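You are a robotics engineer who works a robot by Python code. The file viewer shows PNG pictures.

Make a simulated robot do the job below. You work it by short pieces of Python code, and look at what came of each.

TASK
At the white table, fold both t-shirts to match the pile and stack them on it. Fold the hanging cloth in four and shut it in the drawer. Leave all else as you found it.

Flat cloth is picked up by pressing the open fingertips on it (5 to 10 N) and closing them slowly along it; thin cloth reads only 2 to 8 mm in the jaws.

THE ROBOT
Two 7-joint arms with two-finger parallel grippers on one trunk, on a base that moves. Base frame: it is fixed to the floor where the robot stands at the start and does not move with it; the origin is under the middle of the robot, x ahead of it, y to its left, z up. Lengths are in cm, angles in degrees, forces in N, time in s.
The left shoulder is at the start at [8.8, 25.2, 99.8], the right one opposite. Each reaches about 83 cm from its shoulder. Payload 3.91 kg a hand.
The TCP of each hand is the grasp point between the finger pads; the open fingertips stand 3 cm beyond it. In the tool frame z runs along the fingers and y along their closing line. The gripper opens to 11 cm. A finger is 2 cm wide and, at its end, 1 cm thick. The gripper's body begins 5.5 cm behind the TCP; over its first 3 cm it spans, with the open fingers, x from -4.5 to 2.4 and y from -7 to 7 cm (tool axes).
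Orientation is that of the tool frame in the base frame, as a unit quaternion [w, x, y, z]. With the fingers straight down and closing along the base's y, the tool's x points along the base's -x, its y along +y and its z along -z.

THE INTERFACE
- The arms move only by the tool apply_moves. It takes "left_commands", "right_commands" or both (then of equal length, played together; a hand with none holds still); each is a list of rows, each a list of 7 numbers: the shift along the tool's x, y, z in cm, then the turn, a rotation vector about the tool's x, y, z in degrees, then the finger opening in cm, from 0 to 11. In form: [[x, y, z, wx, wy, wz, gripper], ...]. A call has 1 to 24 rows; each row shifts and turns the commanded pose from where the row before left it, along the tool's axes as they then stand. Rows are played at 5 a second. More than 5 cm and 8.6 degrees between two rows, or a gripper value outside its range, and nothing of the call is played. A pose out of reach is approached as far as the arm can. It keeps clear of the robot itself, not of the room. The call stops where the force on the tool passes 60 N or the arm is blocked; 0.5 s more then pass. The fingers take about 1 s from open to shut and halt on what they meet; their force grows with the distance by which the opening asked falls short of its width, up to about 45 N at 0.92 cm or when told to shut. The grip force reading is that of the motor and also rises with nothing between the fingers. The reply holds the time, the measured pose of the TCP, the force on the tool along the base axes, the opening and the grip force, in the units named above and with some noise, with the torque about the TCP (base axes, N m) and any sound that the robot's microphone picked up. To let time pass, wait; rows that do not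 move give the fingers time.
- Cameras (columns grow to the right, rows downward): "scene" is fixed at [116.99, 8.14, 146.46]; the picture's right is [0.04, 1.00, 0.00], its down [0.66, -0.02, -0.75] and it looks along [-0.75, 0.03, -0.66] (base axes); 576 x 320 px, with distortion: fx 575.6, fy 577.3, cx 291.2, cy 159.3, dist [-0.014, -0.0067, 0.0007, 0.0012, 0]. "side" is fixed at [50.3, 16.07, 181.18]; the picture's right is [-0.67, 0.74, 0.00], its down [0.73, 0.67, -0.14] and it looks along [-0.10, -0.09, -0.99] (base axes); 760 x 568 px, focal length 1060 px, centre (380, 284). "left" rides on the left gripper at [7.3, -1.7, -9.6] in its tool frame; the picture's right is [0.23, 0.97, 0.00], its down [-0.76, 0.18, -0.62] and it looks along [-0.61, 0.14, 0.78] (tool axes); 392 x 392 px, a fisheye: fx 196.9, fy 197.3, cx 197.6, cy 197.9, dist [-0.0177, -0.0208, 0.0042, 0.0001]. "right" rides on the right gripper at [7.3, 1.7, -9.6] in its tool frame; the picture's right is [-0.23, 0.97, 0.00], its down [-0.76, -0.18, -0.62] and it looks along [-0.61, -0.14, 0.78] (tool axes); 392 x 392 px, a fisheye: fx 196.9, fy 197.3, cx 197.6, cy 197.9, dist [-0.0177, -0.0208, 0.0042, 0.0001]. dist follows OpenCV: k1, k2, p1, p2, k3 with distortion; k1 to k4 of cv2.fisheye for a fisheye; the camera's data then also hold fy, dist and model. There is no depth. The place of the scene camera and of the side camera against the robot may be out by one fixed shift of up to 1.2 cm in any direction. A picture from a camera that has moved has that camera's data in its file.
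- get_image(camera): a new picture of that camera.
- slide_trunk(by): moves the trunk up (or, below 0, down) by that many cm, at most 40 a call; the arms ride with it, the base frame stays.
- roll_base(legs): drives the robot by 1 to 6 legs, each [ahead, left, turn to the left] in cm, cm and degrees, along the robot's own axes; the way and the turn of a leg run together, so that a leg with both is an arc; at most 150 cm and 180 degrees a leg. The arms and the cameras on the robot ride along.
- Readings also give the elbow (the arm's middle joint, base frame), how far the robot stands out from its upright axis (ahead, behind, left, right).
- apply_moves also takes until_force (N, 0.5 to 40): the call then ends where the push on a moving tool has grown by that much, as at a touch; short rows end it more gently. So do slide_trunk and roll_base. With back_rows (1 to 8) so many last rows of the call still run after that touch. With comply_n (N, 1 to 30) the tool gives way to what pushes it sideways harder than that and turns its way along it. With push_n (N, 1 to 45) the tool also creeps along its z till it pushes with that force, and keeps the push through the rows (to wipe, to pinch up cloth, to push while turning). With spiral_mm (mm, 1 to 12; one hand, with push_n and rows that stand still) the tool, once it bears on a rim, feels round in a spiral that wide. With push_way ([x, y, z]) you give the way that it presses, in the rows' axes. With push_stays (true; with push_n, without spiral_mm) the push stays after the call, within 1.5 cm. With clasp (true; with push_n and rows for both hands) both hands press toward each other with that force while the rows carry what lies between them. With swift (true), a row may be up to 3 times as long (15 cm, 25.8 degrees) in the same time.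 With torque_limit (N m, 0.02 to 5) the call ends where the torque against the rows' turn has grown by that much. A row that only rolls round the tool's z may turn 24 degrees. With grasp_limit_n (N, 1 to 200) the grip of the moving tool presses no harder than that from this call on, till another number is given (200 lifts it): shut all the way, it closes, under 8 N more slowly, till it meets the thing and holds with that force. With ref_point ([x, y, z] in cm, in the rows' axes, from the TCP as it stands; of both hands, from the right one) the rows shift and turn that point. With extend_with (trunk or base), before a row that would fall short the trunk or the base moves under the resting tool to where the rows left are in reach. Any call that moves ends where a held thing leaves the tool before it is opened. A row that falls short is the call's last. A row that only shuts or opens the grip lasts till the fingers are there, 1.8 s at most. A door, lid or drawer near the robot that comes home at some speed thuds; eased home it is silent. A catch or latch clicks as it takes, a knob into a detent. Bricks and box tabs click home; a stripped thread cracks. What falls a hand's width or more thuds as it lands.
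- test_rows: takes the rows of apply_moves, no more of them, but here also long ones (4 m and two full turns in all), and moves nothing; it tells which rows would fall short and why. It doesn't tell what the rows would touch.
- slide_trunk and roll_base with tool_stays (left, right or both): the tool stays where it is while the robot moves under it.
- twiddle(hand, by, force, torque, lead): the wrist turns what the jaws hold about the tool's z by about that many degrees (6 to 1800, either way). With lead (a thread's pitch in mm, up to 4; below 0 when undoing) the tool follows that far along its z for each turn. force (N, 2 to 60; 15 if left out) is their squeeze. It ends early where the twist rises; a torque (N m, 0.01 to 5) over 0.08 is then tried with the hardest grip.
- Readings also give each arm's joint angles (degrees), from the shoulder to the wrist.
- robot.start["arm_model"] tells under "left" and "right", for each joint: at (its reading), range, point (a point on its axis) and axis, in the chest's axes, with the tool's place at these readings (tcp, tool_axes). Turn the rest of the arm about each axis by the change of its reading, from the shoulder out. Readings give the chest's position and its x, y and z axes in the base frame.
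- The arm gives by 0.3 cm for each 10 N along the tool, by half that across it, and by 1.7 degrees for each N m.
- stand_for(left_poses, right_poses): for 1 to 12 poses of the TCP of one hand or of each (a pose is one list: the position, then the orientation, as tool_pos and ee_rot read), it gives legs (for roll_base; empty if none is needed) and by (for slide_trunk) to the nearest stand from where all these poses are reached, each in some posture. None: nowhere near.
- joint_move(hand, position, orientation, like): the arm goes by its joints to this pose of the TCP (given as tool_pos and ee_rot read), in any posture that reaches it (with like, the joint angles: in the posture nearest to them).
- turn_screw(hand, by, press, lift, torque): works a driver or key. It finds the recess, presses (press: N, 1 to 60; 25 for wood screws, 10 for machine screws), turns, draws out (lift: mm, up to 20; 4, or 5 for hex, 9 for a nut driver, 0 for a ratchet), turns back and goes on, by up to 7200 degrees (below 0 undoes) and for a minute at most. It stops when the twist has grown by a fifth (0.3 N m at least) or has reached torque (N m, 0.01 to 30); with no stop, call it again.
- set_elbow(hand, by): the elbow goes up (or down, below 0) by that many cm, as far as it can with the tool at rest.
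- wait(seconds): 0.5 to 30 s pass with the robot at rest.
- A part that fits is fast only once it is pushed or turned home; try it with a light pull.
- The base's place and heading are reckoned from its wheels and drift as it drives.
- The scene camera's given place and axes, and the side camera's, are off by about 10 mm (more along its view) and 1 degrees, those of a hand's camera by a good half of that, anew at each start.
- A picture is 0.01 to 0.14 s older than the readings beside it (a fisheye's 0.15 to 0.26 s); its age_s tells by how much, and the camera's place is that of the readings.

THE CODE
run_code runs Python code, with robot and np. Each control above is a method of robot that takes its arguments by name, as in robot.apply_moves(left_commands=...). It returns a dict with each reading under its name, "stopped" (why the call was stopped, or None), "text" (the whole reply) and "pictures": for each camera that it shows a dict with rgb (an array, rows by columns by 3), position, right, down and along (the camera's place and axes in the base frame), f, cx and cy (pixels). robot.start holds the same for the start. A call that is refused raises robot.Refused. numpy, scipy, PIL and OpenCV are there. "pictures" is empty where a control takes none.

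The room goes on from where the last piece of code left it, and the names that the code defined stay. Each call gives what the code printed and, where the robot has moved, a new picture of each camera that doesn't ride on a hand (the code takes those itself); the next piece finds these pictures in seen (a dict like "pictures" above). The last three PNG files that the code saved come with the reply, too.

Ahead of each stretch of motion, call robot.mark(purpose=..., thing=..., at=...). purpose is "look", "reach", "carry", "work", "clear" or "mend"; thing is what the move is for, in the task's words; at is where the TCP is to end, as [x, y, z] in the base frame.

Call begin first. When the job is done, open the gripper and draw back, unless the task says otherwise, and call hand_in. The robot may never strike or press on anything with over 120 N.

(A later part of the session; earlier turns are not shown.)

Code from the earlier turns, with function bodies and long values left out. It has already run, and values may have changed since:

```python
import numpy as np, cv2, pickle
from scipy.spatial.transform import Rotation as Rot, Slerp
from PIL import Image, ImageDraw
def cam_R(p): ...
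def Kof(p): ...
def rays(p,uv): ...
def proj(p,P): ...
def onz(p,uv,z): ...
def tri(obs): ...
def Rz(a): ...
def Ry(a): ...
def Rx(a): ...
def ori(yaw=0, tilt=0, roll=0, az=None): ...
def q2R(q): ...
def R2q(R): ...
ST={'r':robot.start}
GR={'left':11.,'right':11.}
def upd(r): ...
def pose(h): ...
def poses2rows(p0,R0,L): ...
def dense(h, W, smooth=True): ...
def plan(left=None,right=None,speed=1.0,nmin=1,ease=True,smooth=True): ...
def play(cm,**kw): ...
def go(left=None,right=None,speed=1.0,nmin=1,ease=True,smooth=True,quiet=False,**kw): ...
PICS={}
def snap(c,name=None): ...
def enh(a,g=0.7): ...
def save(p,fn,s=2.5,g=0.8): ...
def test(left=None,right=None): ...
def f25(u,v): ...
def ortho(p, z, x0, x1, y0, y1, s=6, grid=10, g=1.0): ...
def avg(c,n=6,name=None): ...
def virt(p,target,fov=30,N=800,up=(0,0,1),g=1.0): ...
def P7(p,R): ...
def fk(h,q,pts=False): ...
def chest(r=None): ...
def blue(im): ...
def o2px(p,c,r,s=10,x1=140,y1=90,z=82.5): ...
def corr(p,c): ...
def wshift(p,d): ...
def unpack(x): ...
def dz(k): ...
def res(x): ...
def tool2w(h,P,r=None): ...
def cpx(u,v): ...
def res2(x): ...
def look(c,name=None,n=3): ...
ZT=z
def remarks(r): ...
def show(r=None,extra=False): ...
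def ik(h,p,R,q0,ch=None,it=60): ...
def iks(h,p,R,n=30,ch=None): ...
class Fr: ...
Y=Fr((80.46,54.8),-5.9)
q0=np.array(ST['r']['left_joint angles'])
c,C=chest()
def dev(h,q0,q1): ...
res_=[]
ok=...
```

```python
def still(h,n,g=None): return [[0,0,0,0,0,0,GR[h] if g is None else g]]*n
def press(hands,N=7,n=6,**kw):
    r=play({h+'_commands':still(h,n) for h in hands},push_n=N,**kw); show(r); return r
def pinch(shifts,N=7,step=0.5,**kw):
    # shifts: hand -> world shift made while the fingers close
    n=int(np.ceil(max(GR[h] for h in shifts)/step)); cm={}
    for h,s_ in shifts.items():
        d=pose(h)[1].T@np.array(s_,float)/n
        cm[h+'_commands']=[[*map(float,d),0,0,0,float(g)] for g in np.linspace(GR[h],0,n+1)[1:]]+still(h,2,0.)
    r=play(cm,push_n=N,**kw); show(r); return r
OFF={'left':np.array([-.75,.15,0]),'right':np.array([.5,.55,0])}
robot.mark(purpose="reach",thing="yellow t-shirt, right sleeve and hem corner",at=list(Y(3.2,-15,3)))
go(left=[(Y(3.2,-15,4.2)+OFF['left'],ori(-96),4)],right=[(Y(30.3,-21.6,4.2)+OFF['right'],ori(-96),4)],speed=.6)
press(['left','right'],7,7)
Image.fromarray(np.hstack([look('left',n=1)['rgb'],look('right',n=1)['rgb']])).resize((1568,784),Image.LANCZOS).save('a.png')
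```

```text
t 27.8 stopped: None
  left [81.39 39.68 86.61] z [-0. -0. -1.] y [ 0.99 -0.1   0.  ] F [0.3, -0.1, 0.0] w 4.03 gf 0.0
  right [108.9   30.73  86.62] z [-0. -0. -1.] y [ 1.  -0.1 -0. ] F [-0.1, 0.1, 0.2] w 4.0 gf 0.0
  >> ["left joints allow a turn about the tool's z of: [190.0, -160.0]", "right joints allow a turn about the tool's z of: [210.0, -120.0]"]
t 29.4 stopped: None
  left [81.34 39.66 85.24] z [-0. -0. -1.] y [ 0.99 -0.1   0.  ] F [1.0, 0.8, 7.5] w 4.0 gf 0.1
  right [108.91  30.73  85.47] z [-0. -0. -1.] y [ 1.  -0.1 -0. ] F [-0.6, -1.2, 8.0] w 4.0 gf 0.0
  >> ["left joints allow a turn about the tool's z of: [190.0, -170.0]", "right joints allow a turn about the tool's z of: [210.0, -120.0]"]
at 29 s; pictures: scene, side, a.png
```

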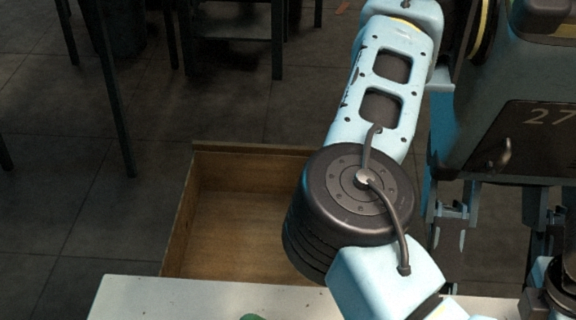

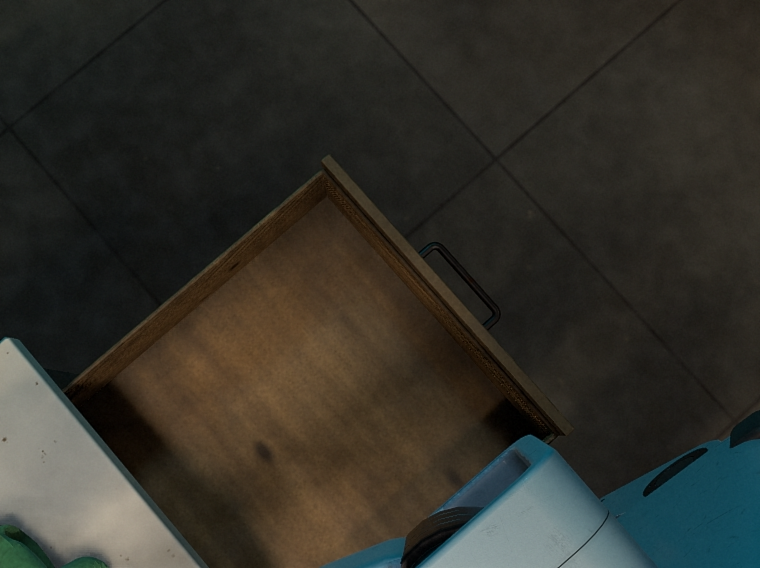

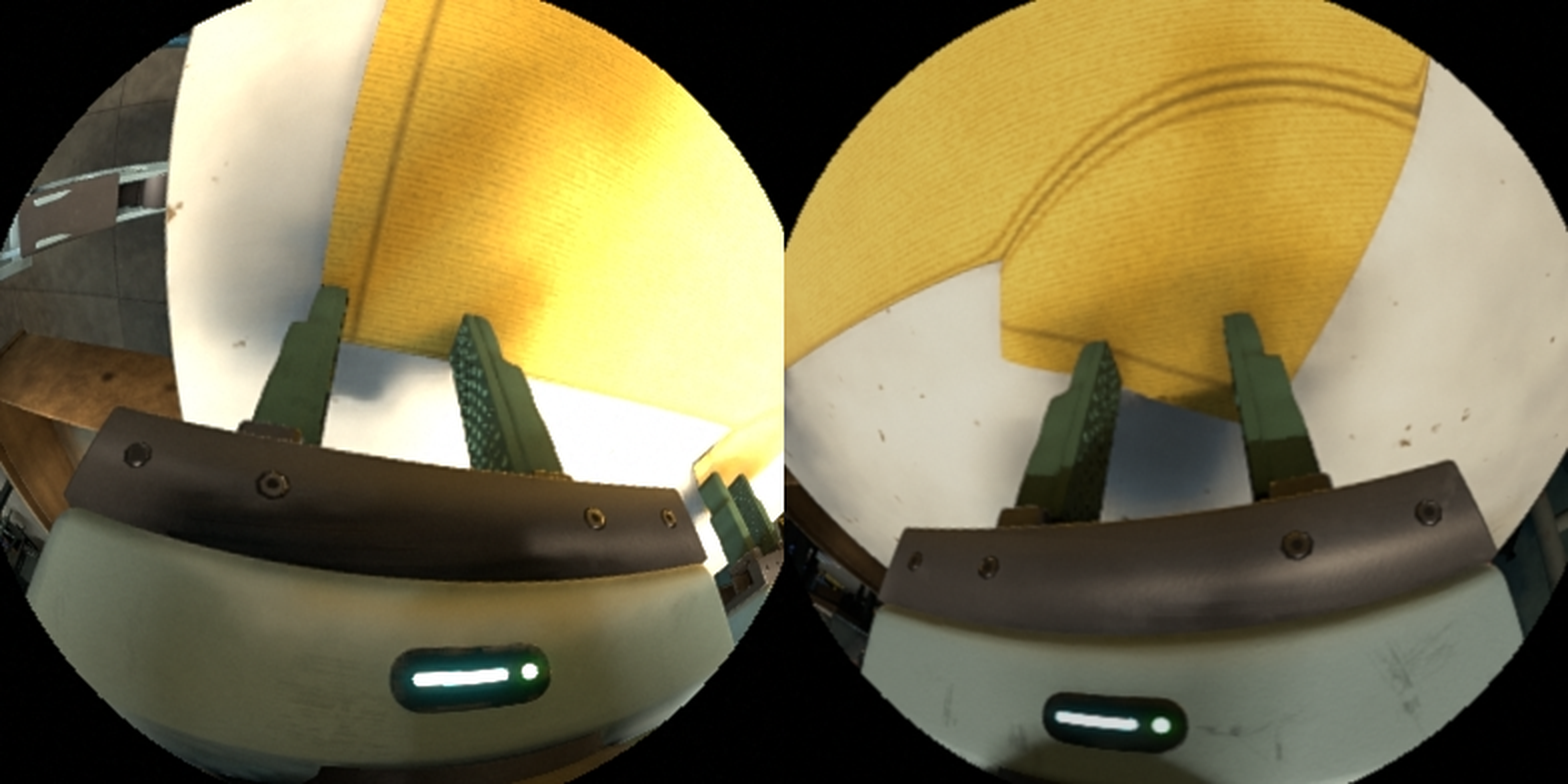

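```python
ZT=82.3
def both(fn='a.png',s=2,g=1):
    a,b=look('left',n=2),look('right',n=2)
    Image.fromarray(enh(np.hstack([a['rgb'],b['rgb']]),g)).resize((int(784*s),int(392*s)),Image.LANCZOS).save(fn); return a,b
robot.mark(purpose="work",thing="yellow t-shirt, fold the right side in",at=list(Y(5,-2,4)))
pinch({'left':Y.u*1.6,'right':np.zeros(3)})
both()
```

```text
t 31.6 stopped: None
  left [82.86 39.44 85.23] z [-0.   -0.01 -1.  ] y [ 0.99 -0.1  -0.  ] F [-1.4, -0.8, 6.5] w 0.34 gf 44.9
  right [108.84  30.77  85.49] z [ 0.  0. -1.] y [ 1.  -0.1  0. ] F [-0.2, 0.8, 6.9] w 0.34 gf 44.7
  >> ["left joints allow a turn about the tool's z of: [180.0, -170.0]", "right joints allow a turn about the tool's z of: [210.0, -120.0]"]
at 32 s; pictures: scene, side, a.png
```

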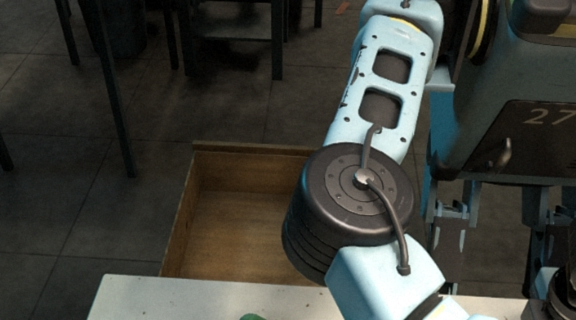

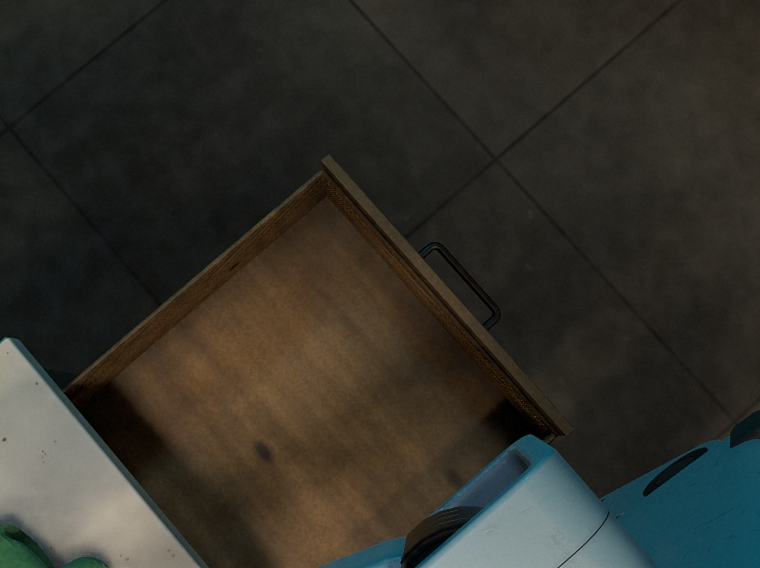

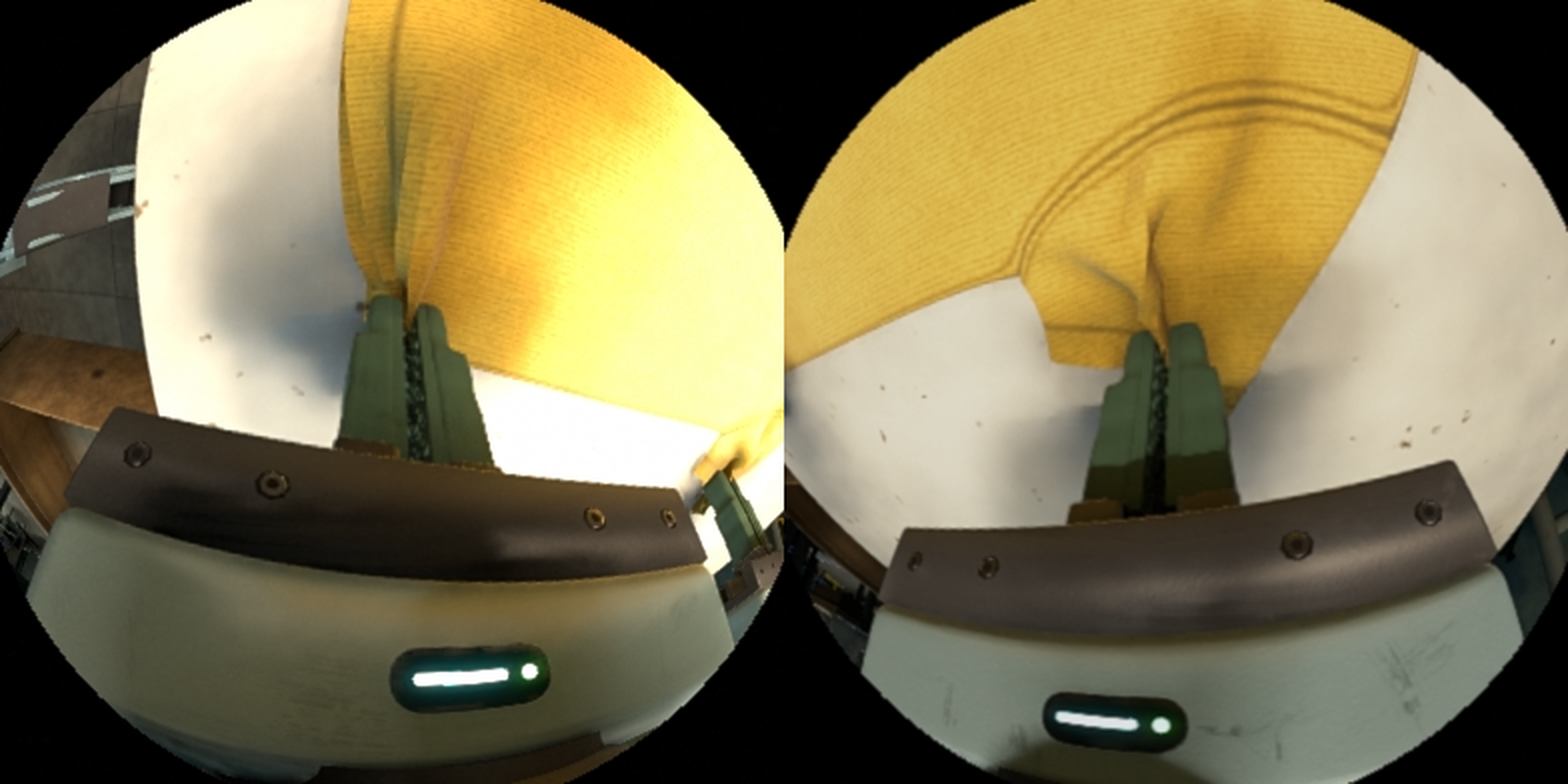

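```python
def tip(P,R): return np.array(P,float)-3*R[:,2]
def tipof(h): p,R=pose(h); return p+3*R[:,2]
def arc(h,end,hmax,R1,ts,pw=1.0):
    a=tipof(h); R0=pose(h)[1]; sl=Slerp([0,1],Rot.from_matrix([R0,R1])); W=[]
    for t in ts:
        s_=(1-np.cos(np.pi*t))/2; s_=0.75*s_+0.25*t
        P=a+(np.array(end)-a)*s_+[0,0,hmax*np.sin(np.pi*t)**pw]; R=sl([t]).as_matrix()[0]; W.append((tip(P,R),R))
    return W
ts=np.linspace(0,1,11)[1:]
WL=arc('left',Y(4.6,-3.0,1.5)+OFF['left'],4.2,ori(-96,35),ts); WR=arc('right',Y(30.3,3.2,1.5)+OFF['right'],9.5,ori(-96,35),ts)
t=test(left=WL,right=WR)
if 'every row' in t['text']:
    go(left=WL[:7],right=WR[:7],speed=.5); both()
```

```text
right hand would fall short: row 6, 7, 8, 9, 10 (row 6: the arm would meet the robot's body; short by 2.9 cm and 3.0 degrees; no clear posture reaches the last pose from here; it does with the base 0.0 cm ahead and 20.0 to the left and the trunk moved by -15.0; with extend_with the robot looks for a place from which the rows are in reach)
at 32 s; pictures: scene, side
```

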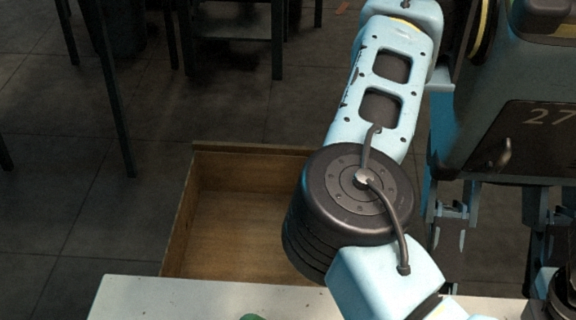

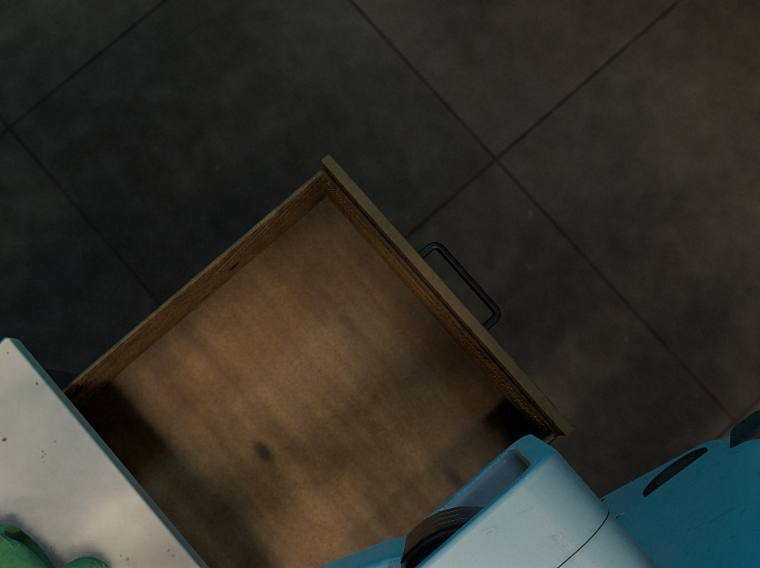

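```python
for nm,RL,RR in [('35/0',ori(-96,35),ori(-96,0)),('20/0',ori(-96,20),ori(-96,0)),('0/0',ori(-96,0),ori(-96,0)),('20/15',ori(-96,20),ori(-96,15)),('35/20f',ori(-96,35),ori(-96,20,az=-45)),('0/20',ori(-96,0),ori(-96,20))]:
    WL=arc('left',Y(4.6,-3.0,1.5)+OFF['left'],4.2,RL,ts); WR=arc('right',Y(30.3,3.2,1.5)+OFF['right'],9.5,RR,ts)
    print(nm,end=': '); t=test(left=WL,right=WR)
```

```text
35/0: right hand would fall short: row 8, 9, 10 (row 8: the arm would meet the robot's body; short by 1.8 cm and 0.0 degrees; no clear posture reaches the last pose from here; it does with the base 7.1 cm ahead and 7.1 to the left; it does with the tool turned by [19.0, -23.0, 0.0] degrees about the base axes; with extend_with the robot looks for a place from which the rows are in reach)
20/0: right hand would fall short: row 8, 9, 10 (row 8: the arm would meet the robot's body; short by 1.8 cm and 0.0 degrees; no clear posture reaches the last pose from here; it does with the base 7.1 cm ahead and 7.1 to the left; it does with the tool turned by [19.0, -23.0, 0.0] degrees about the base axes; with extend_with the robot looks for a place from which the rows are in reach)
0/0: right hand would fall short: row 8, 9, 10 (row 8: the arm would meet the robot's body; short by 1.8 cm and 0.0 degrees; no clear posture reaches the last pose from here; it does with the base 7.1 cm ahead and 7.1 to the left; it does with the tool turned by [19.0, -23.0, 0.0] degrees about the base axes; with extend_with the robot looks for a place from which the rows are in reach)
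20/15: right hand would fall short: row 7, 8, 9, 10 (row 7: the arm would meet the robot's body; short by 2.8 cm and 1.0 degrees; no clear posture reaches the last pose from here; it does with the base 7.1 cm ahead and 7.1 to the left and the trunk moved by -15.0; with extend_with the robot looks for a place from which the rows are in reach)
35/20f: right hand would fall short: row 8, 9, 10 (row 8: the arm would meet the robot's body; short by 1.1 cm and 1.0 degrees; no clear posture reaches the last pose from here; it does with the base 0.0 cm ahead and 10.0 to the left; it does with the tool turned by [29.0, -2.0, 8.0] degrees about the base axes; with extend_with the robot looks for a place from which the rows are in reach)
0/20: right hand would fall short: row 6, 7, 8, 9, 10 (row 6: the arm would meet the robot's body; short by 0.3 cm and 0.0 degrees; no clear posture reaches the last pose from here; it does with the base 7.1 cm ahead and 7.1 to the left and the trunk moved by -15.0; with extend_with the robot looks for a place from which the rows are in reach)
at 32 s; pictures: scene, side
```

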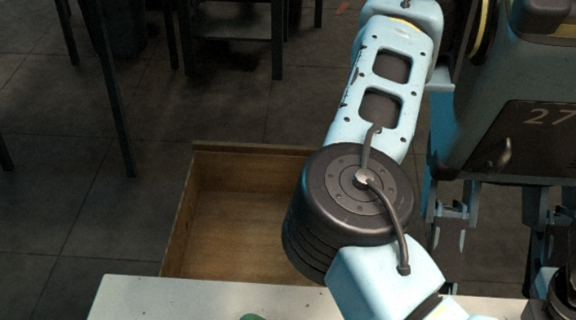

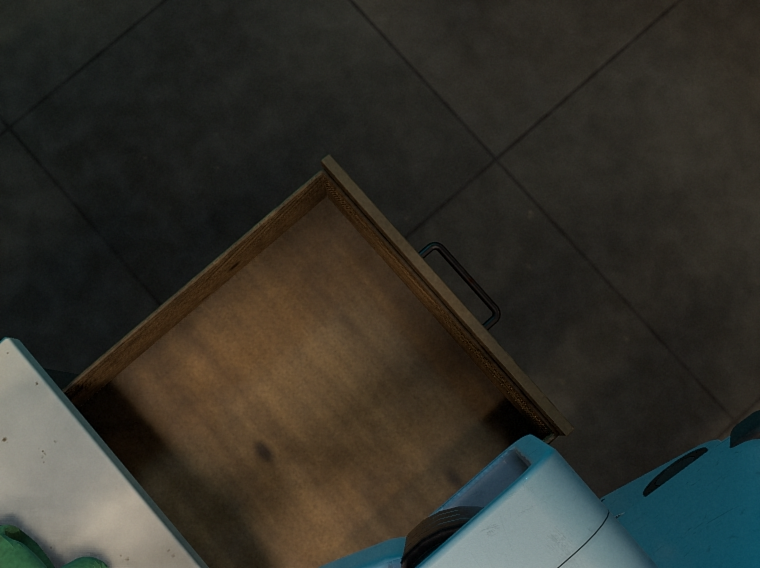

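```python
WL=arc('left',Y(4.6,-3.0,1.5)+OFF['left'],4.2,ori(-96,35),ts); WR=arc('right',Y(30.3,3.2,1.5)+OFF['right'],9.5,ori(-96,20),ts)
go(left=WL[:4],right=WR[:4],speed=.5)
r=upd(robot.roll_base(legs=[[5.8,6.9,0]],tool_stays='both')); show(extra=True)
both()
t=test(left=WL[4:],right=WR[4:])
```

```text
t 33.5 stopped: None
  left [83.43 44.45 89.42] z [-0.02 -0.24 -0.97] y [ 0.99 -0.11  0.01] F [-0.1, -0.5, -0.3] w 0.34 gf 45.2
  right [109.91  39.96  94.59] z [-0.02 -0.14 -0.99] y [ 0.99 -0.1  -0.  ] F [-0.3, -0.4, 0.0] w 0.34 gf 44.8
  >> ["left joints allow a turn about the tool's z of: [190.0, -170.0]", "right joints allow a turn about the tool's z of: [210.0, -130.0]"]
t 36.2 stopped: None
  left [83.13 44.29 89.43] z [-0.02 -0.24 -0.97] y [ 0.99 -0.11  0.01] F [0.0, -0.5, 0.0] w 0.34 gf 44.9
     J [104.9, 2.7, -94.1, 118.1, 71.6, -78.9, 26.3] elb [97.3, 76.4, 107.81]
  right [109.54  39.74  94.61] z [-0.01 -0.14 -0.99] y [ 0.99 -0.1   0.  ] F [-0.5, 0.2, -0.2] w 0.34 gf 45.2
     J [122.1, 20.6, -100.9, 83.7, -87.2, 89.2, -27.9] elb [90.3, 19.0, 117.3]
  base [56.14, 56.89, -6.5] chest [60.37, 56.62, 115.38] trunk [-40.8, 10.6] out [61.0, 29.0, 31.0, 42.0]
right hand would fall short: row 6 (row 6: the arm would meet the robot's body; short by 1.1 cm and 1.0 degrees; the last pose is in reach with the trunk moved by -15.0 cm; with extend_with the robot looks for a place from which the rows are in reach)
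at 37 s; pictures: scene, side, a.png
```

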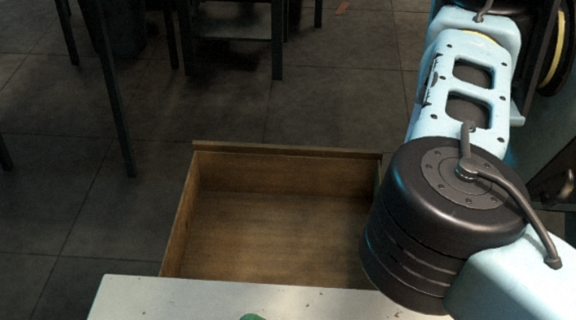

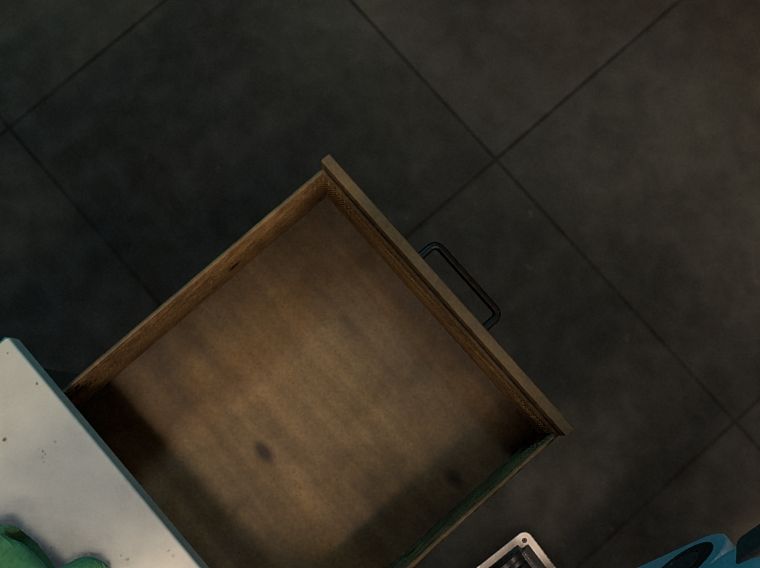

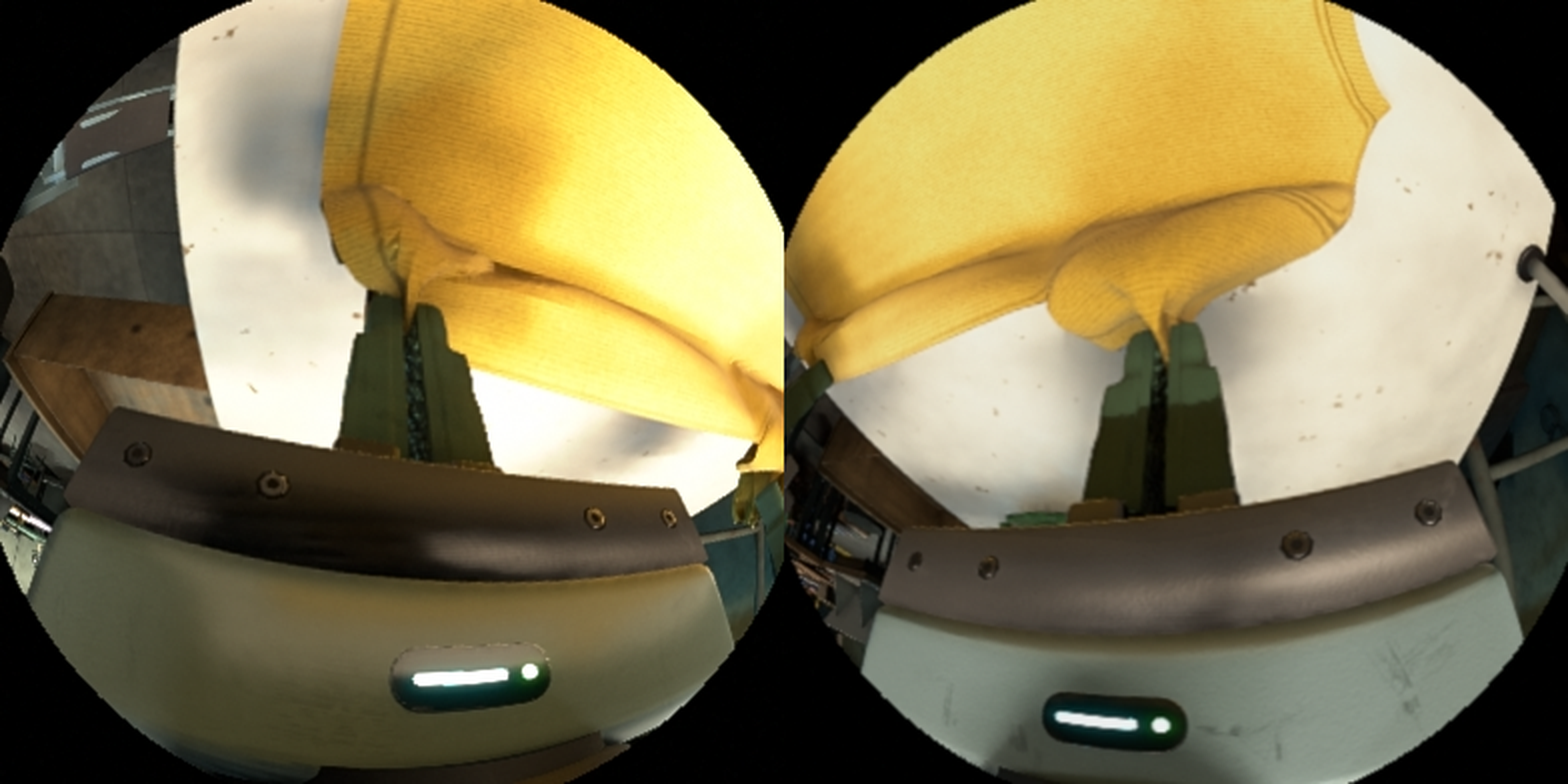

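```python
def reori(W,R0,R1):
    sl=Slerp([0,1],Rot.from_matrix([R0,R1])); out=[]
    for i,w in enumerate(W):
        P=w[0]+3*w[1][:,2]; R=sl([(i+1)/len(W)]).as_matrix()[0]; out.append((tip(P,R),R))
    return out
WR2=reori(WR[4:],pose('right')[1],ori(-96,14,az=-60))
t=test(left=WL[4:],right=WR2)
if 'every row' in t['text']:
    go(left=WL[4:],right=WR2,speed=.45); a,b=both()
    Image.fromarray(np.hstack([ortho(a,ZT+.5,72,128,30,72,13,grid=5,g=1.5),ortho(b,ZT+.5,72,128,30,72,13,grid=5)])).save('b.png')
```

```text
every row is in reach
t 39.2 stopped: None
  left [84.24 53.25 86.25] z [-0.06 -0.57 -0.82] y [ 0.99 -0.1   0.  ] F [0.0, -0.6, -0.2] w 0.34 gf 45.3
  right [111.08  56.09  86.72] z [ 0.12 -0.21 -0.97] y [ 0.99 -0.09  0.14] F [-1.4, -0.1, 0.6] w 0.34 gf 44.3
  >> ["left joints allow a turn about the tool's z of: [290.0, -210.0]", "right joints allow a turn about the tool's z of: [190.0, -150.0]"]
at 39 s; pictures: scene, side, a.png, b.png
```

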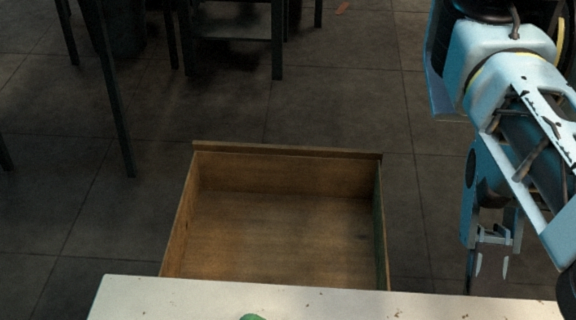

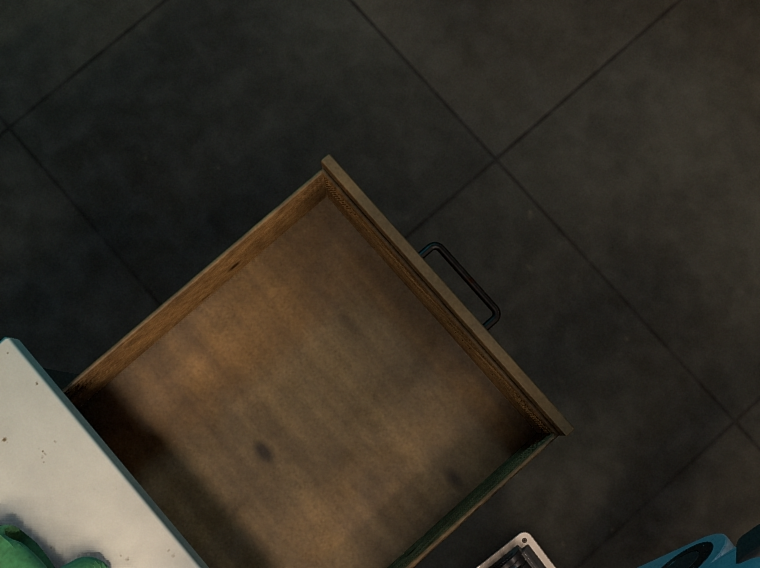

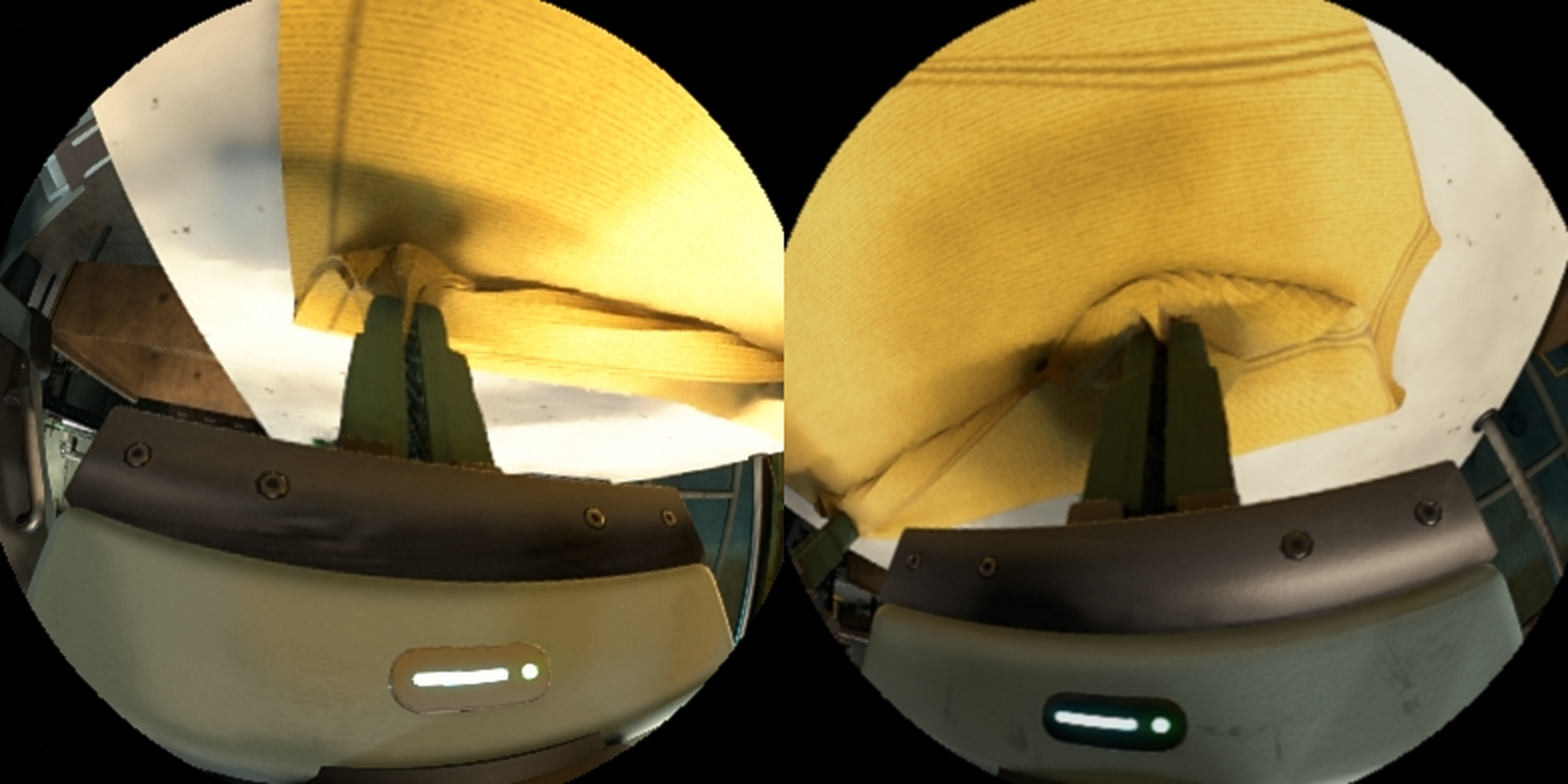

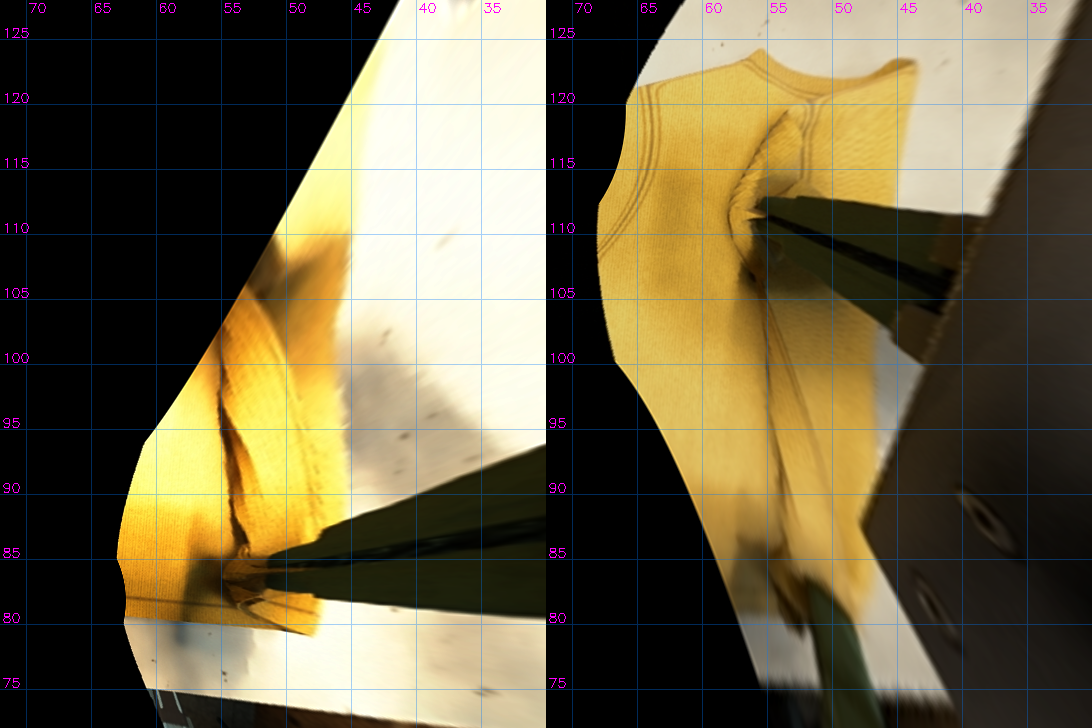

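```python
robot.mark(purpose="clear",thing="yellow t-shirt",at=list(Y(12,14,20)))
pl,Rl=pose('left'); pr,Rr=pose('right')
go(left=[(pl+[0,0,.3],Rl,3.5)],right=[(pr+[0,0,.3],Rr,3.5)],nmin=4,ease=False,quiet=True)
WL=[(pl+Y.v*3+[0,0,5],ori(-96,25),4),(Y(17,19,24),ori(-96,0),4)]
WR=[(pr+Y.v*1+[0,0,5],Rr,4),(Y(20,-6,24),ori(-96,0),4)]
t=test(left=WL,right=WR)
if 'every row' in t['text']:
    go(left=WL,right=WR); a,b=both()
    Image.fromarray(np.hstack([ortho(a,ZT+.3,72,128,35,82,14,grid=5,g=2),ortho(b,ZT+.3,72,128,35,82,14,grid=5)])).save('b.png')
```

```text
every row is in reach
t 52.8 stopped: None
  left [ 99.41  71.88 106.33] z [-0.01 -0.   -1.  ] y [ 0.99 -0.11 -0.01] F [0.7, 0.2, -0.3] w 3.97 gf 0.1
  right [ 99.74  46.8  106.24] z [ 0. -0. -1.] y [ 0.99 -0.1   0.  ] F [0.3, -0.2, 0.1] w 3.97 gf 0.0
  >> ["left joints allow a turn about the tool's z of: [160.0, -190.0]", "right joints allow a turn about the tool's z of: [200.0, -160.0]"]
at 53 s; pictures: scene, side, a.png, b.png
```

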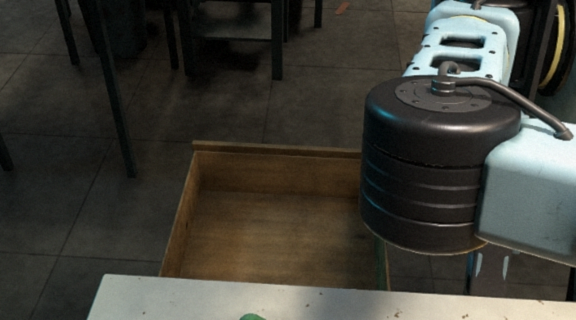

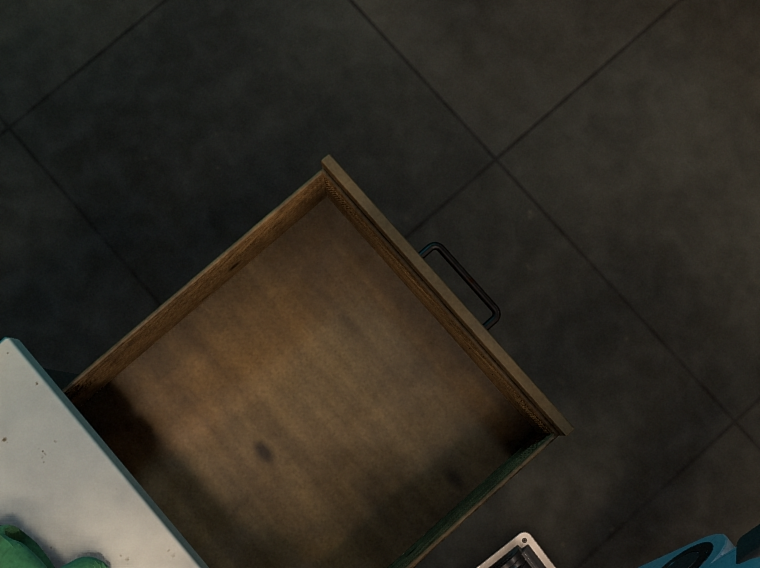

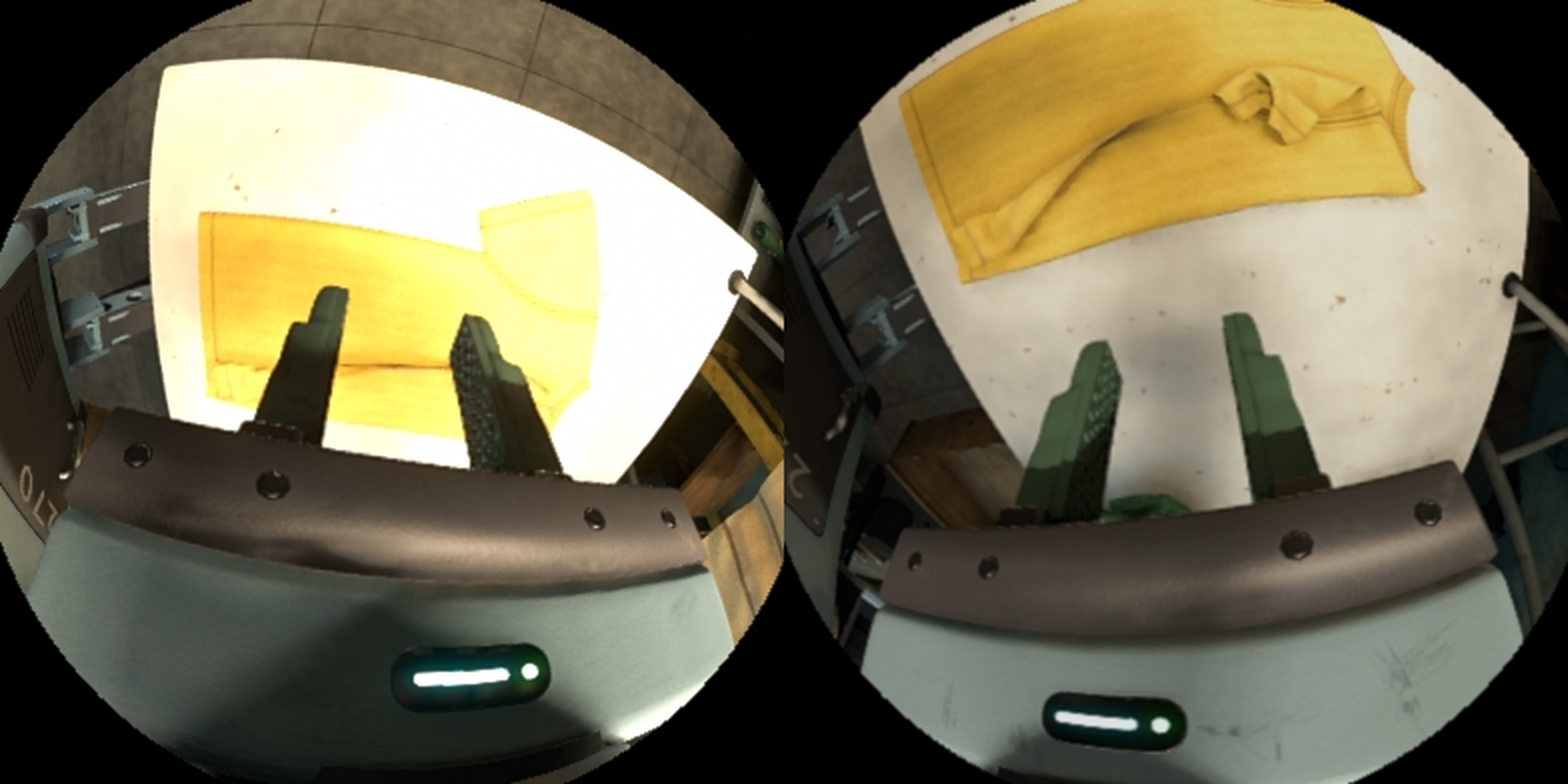

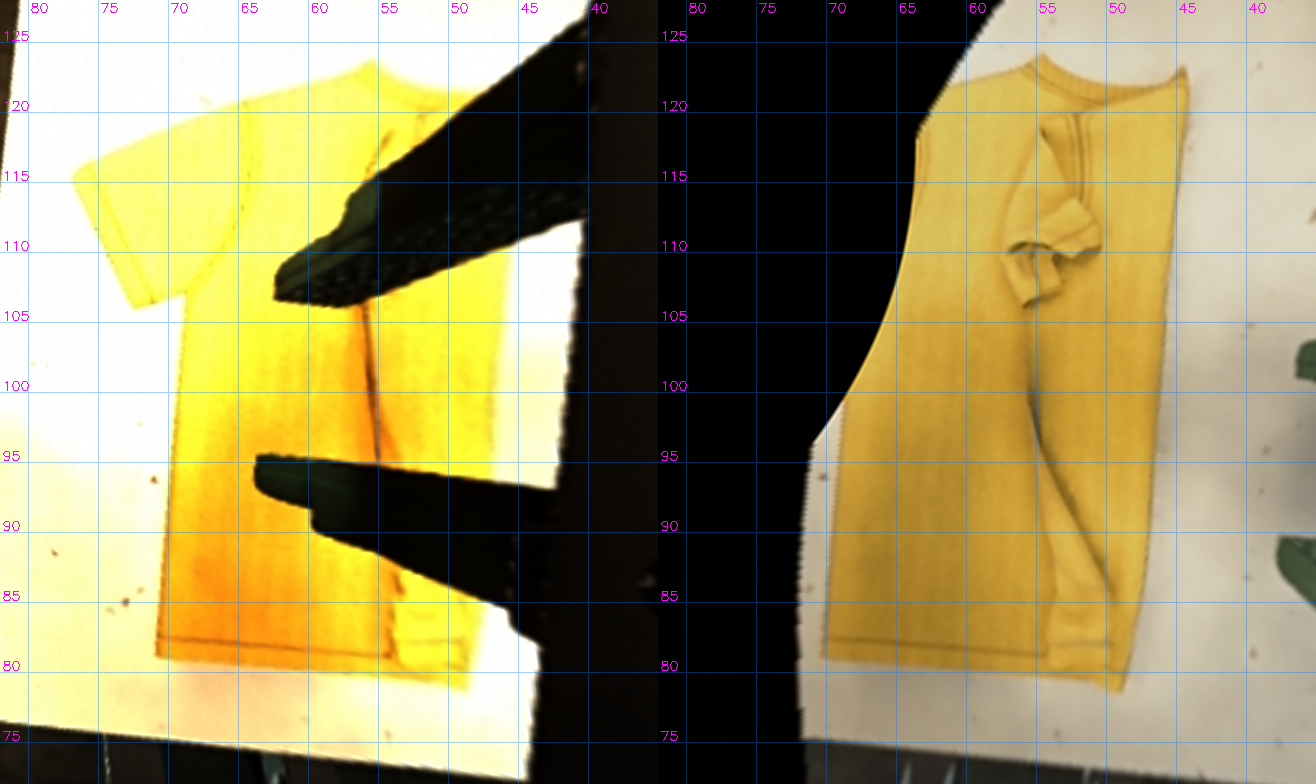

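```python
def W3(x,y,h): return np.array([x,y,ZT+h])
robot.mark(purpose="reach",thing="yellow t-shirt, left sleeve and hem corner",at=list(W3(112.5,73.1,3)))
WL=[(W3(107,76,19),ori(-30),3.5),(W3(112.5,73.1,10),ori(25),3.0)]
WR=[(W3(88,52,19),ori(-50),3.5),(W3(83.8,68.0,10),ori(-5),2.6)]
t=test(left=WL,right=WR)
for nm,RL in (('20',ori(-35,20,az=60)),('10',ori(-35,10,az=60))):
    test(left=WL+[(W3(112.5,73.1,3),ori(25)),(W3(112,62,11),ori(-5,5,az=60)),(tip(W3(111.5,53.1,2.5),RL),RL)],right=WR+[(W3(83.8,68,3),ori(-5)),(W3(83.5,64,6),ori(-5,20,az=85)),(tip(W3(83.3,61.5,1),ori(-5,42,az=85)),ori(-5,42,az=85))])
```

```text
every row is in reach
every row is in reach
every row is in reach
at 53 s; pictures: scene, side
```

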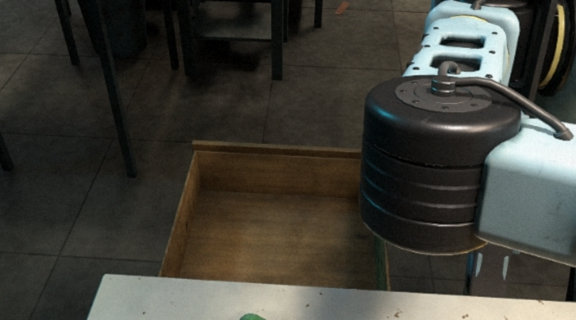

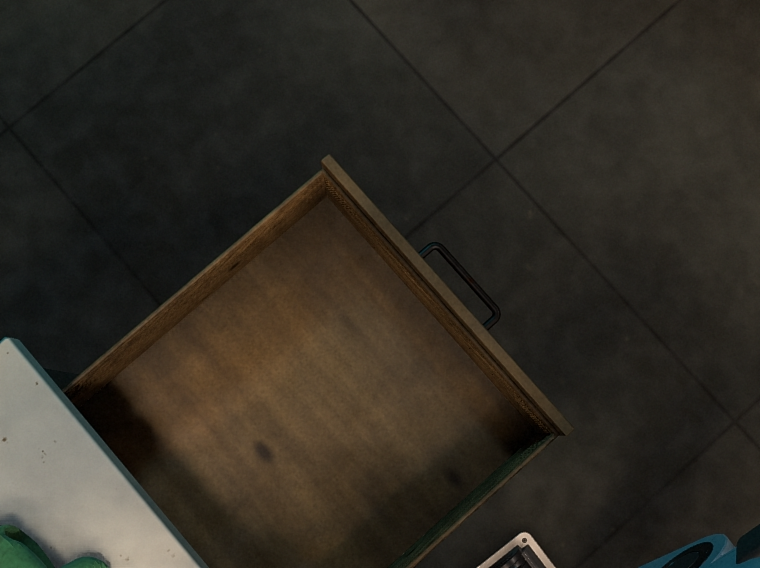

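```python
go(left=WL,right=WR); show(extra=True)
a,b=look('left'),look('right')
def marks(im,pts,x1,y1,s,col=(255,0,0)):
    for P in pts: cv2.drawMarker(im,(int((y1-P[1])*s),int((x1-P[0])*s)),col,cv2.MARKER_CROSS,10,1)
    return im
Image.fromarray(np.hstack([marks(ortho(a,ZT+.2,98,128,52,82,22,grid=5,g=2),[pose('left')[0]],128,82,22),marks(ortho(b,ZT+.2,72,102,45,75,22,grid=5),[pose('right')[0]],102,75,22)])).save('b.png')
```

```text
t 56.5 stopped: None
  left [112.56  73.16  92.3 ] z [ 0.01  0.01 -1.  ] y [-0.43  0.9   0.  ] F [0.5, 0.1, -0.1] w 3.07 gf 0.0
  right [83.8  68.08 92.36] z [-0.  0. -1.] y [ 0.09  1.   -0.  ] F [0.0, -0.2, 0.2] w 2.76 gf 0.0
  >> ["left joints allow a turn about the tool's z of: [250.0, -80.0]", "right joints allow a turn about the tool's z of: [230.0, -100.0]"]
t 56.5 stopped: None
  left [112.56  73.16  92.3 ] z [ 0.01  0.01 -1.  ] y [-0.43  0.9   0.  ] F [0.5, 0.1, -0.1] w 3.07 gf 0.0
     J [115.4, 40.7, -94.8, 93.5, 88.7, -85.0, 84.7] elb [94.21, 97.8, 114.1]
  right [83.8  68.08 92.36] z [-0.  0. -1.] y [ 0.09  1.   -0.  ] F [0.0, -0.2, 0.2] w 2.76 gf 0.0
     J [115.7, -13.4, -95.4, 103.9, -91.4, 84.9, -63.8] elb [92.01, 38.42, 114.19]
  base [56.15, 56.9, -6.5] chest [60.41, 56.65, 115.44] trunk [-40.8, 10.6] out [60.0, 29.0, 52.0, 32.0]
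  >> ["left joints allow a turn about the tool's z of: [250.0, -80.0]", "right joints allow a turn about the tool's z of: [230.0, -100.0]"]
at 56 s; pictures: scene, side, b.png
```

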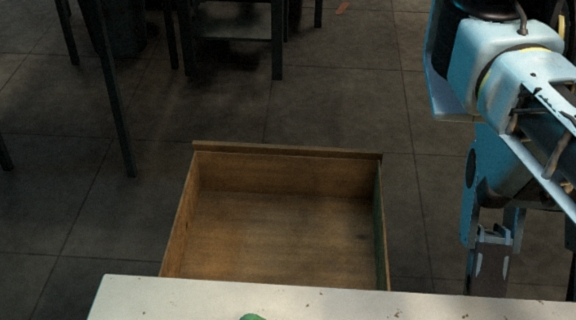

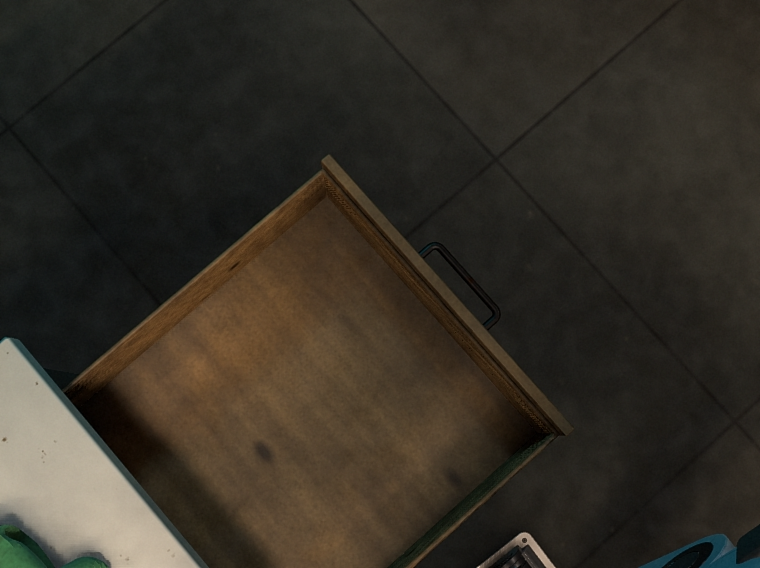

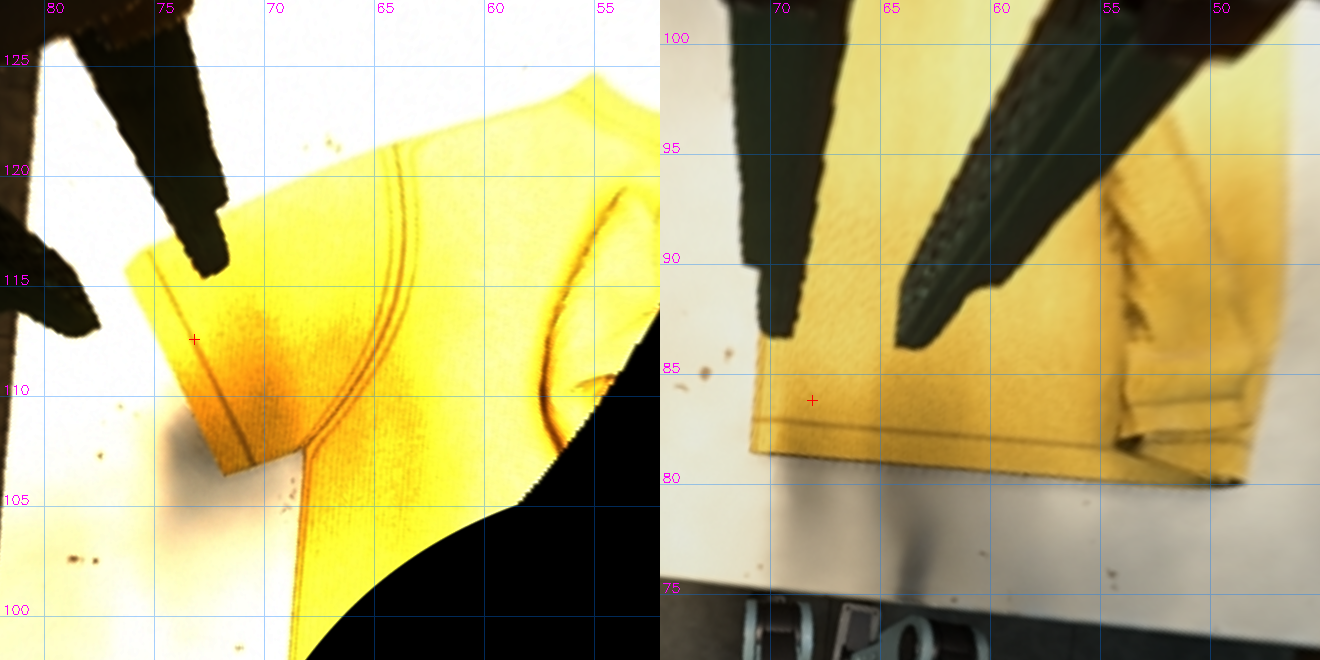

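```python
go(left=[(W3(112.9,72.7,4.0),ori(25),3.0)],right=[(W3(84.0,68.75,4.0),ori(-5),2.6)],speed=.6,quiet=True)
press(['left','right'],7,6)
robot.mark(purpose="work",thing="yellow t-shirt, fold the left side in",at=list(W3(111.9,52.9,5)))
pinch({'left':np.array([.43,-.9,0])*1.3,'right':-Y.v*1.1},step=.4)
a,b=both()
```

```text
t 59.0 stopped: None
  left [112.83  72.7   85.16] z [ 0. -0. -1.] y [-0.42  0.91 -0.  ] F [-0.4, 0.8, 8.8] w 3.07 gf 0.1
  right [83.99 68.78 85.43] z [-0. -0. -1.] y [ 0.08  1.   -0.  ] F [1.2, -0.3, 5.8] w 2.57 gf 0.4
  >> ["left joints allow a turn about the tool's z of: [250.0, -90.0]", "right joints allow a turn about the tool's z of: [250.0, -100.0]"]
t 61.5 stopped: None
  left [113.38  71.55  85.16] z [ 0.  0. -1.] y [-0.42  0.91 -0.  ] F [0.0, 1.9, 7.0] w 0.31 gf 44.6
  right [83.89 67.82 85.44] z [ 0.    0.01 -1.  ] y [0.08 1.   0.01] F [0.3, 1.9, 7.5] w 0.22 gf 28.0
  >> ["left joints allow a turn about the tool's z of: [250.0, -90.0]", "right joints allow a turn about the tool's z of: [250.0, -100.0]"]
at 62 s; pictures: scene, side, a.png
```

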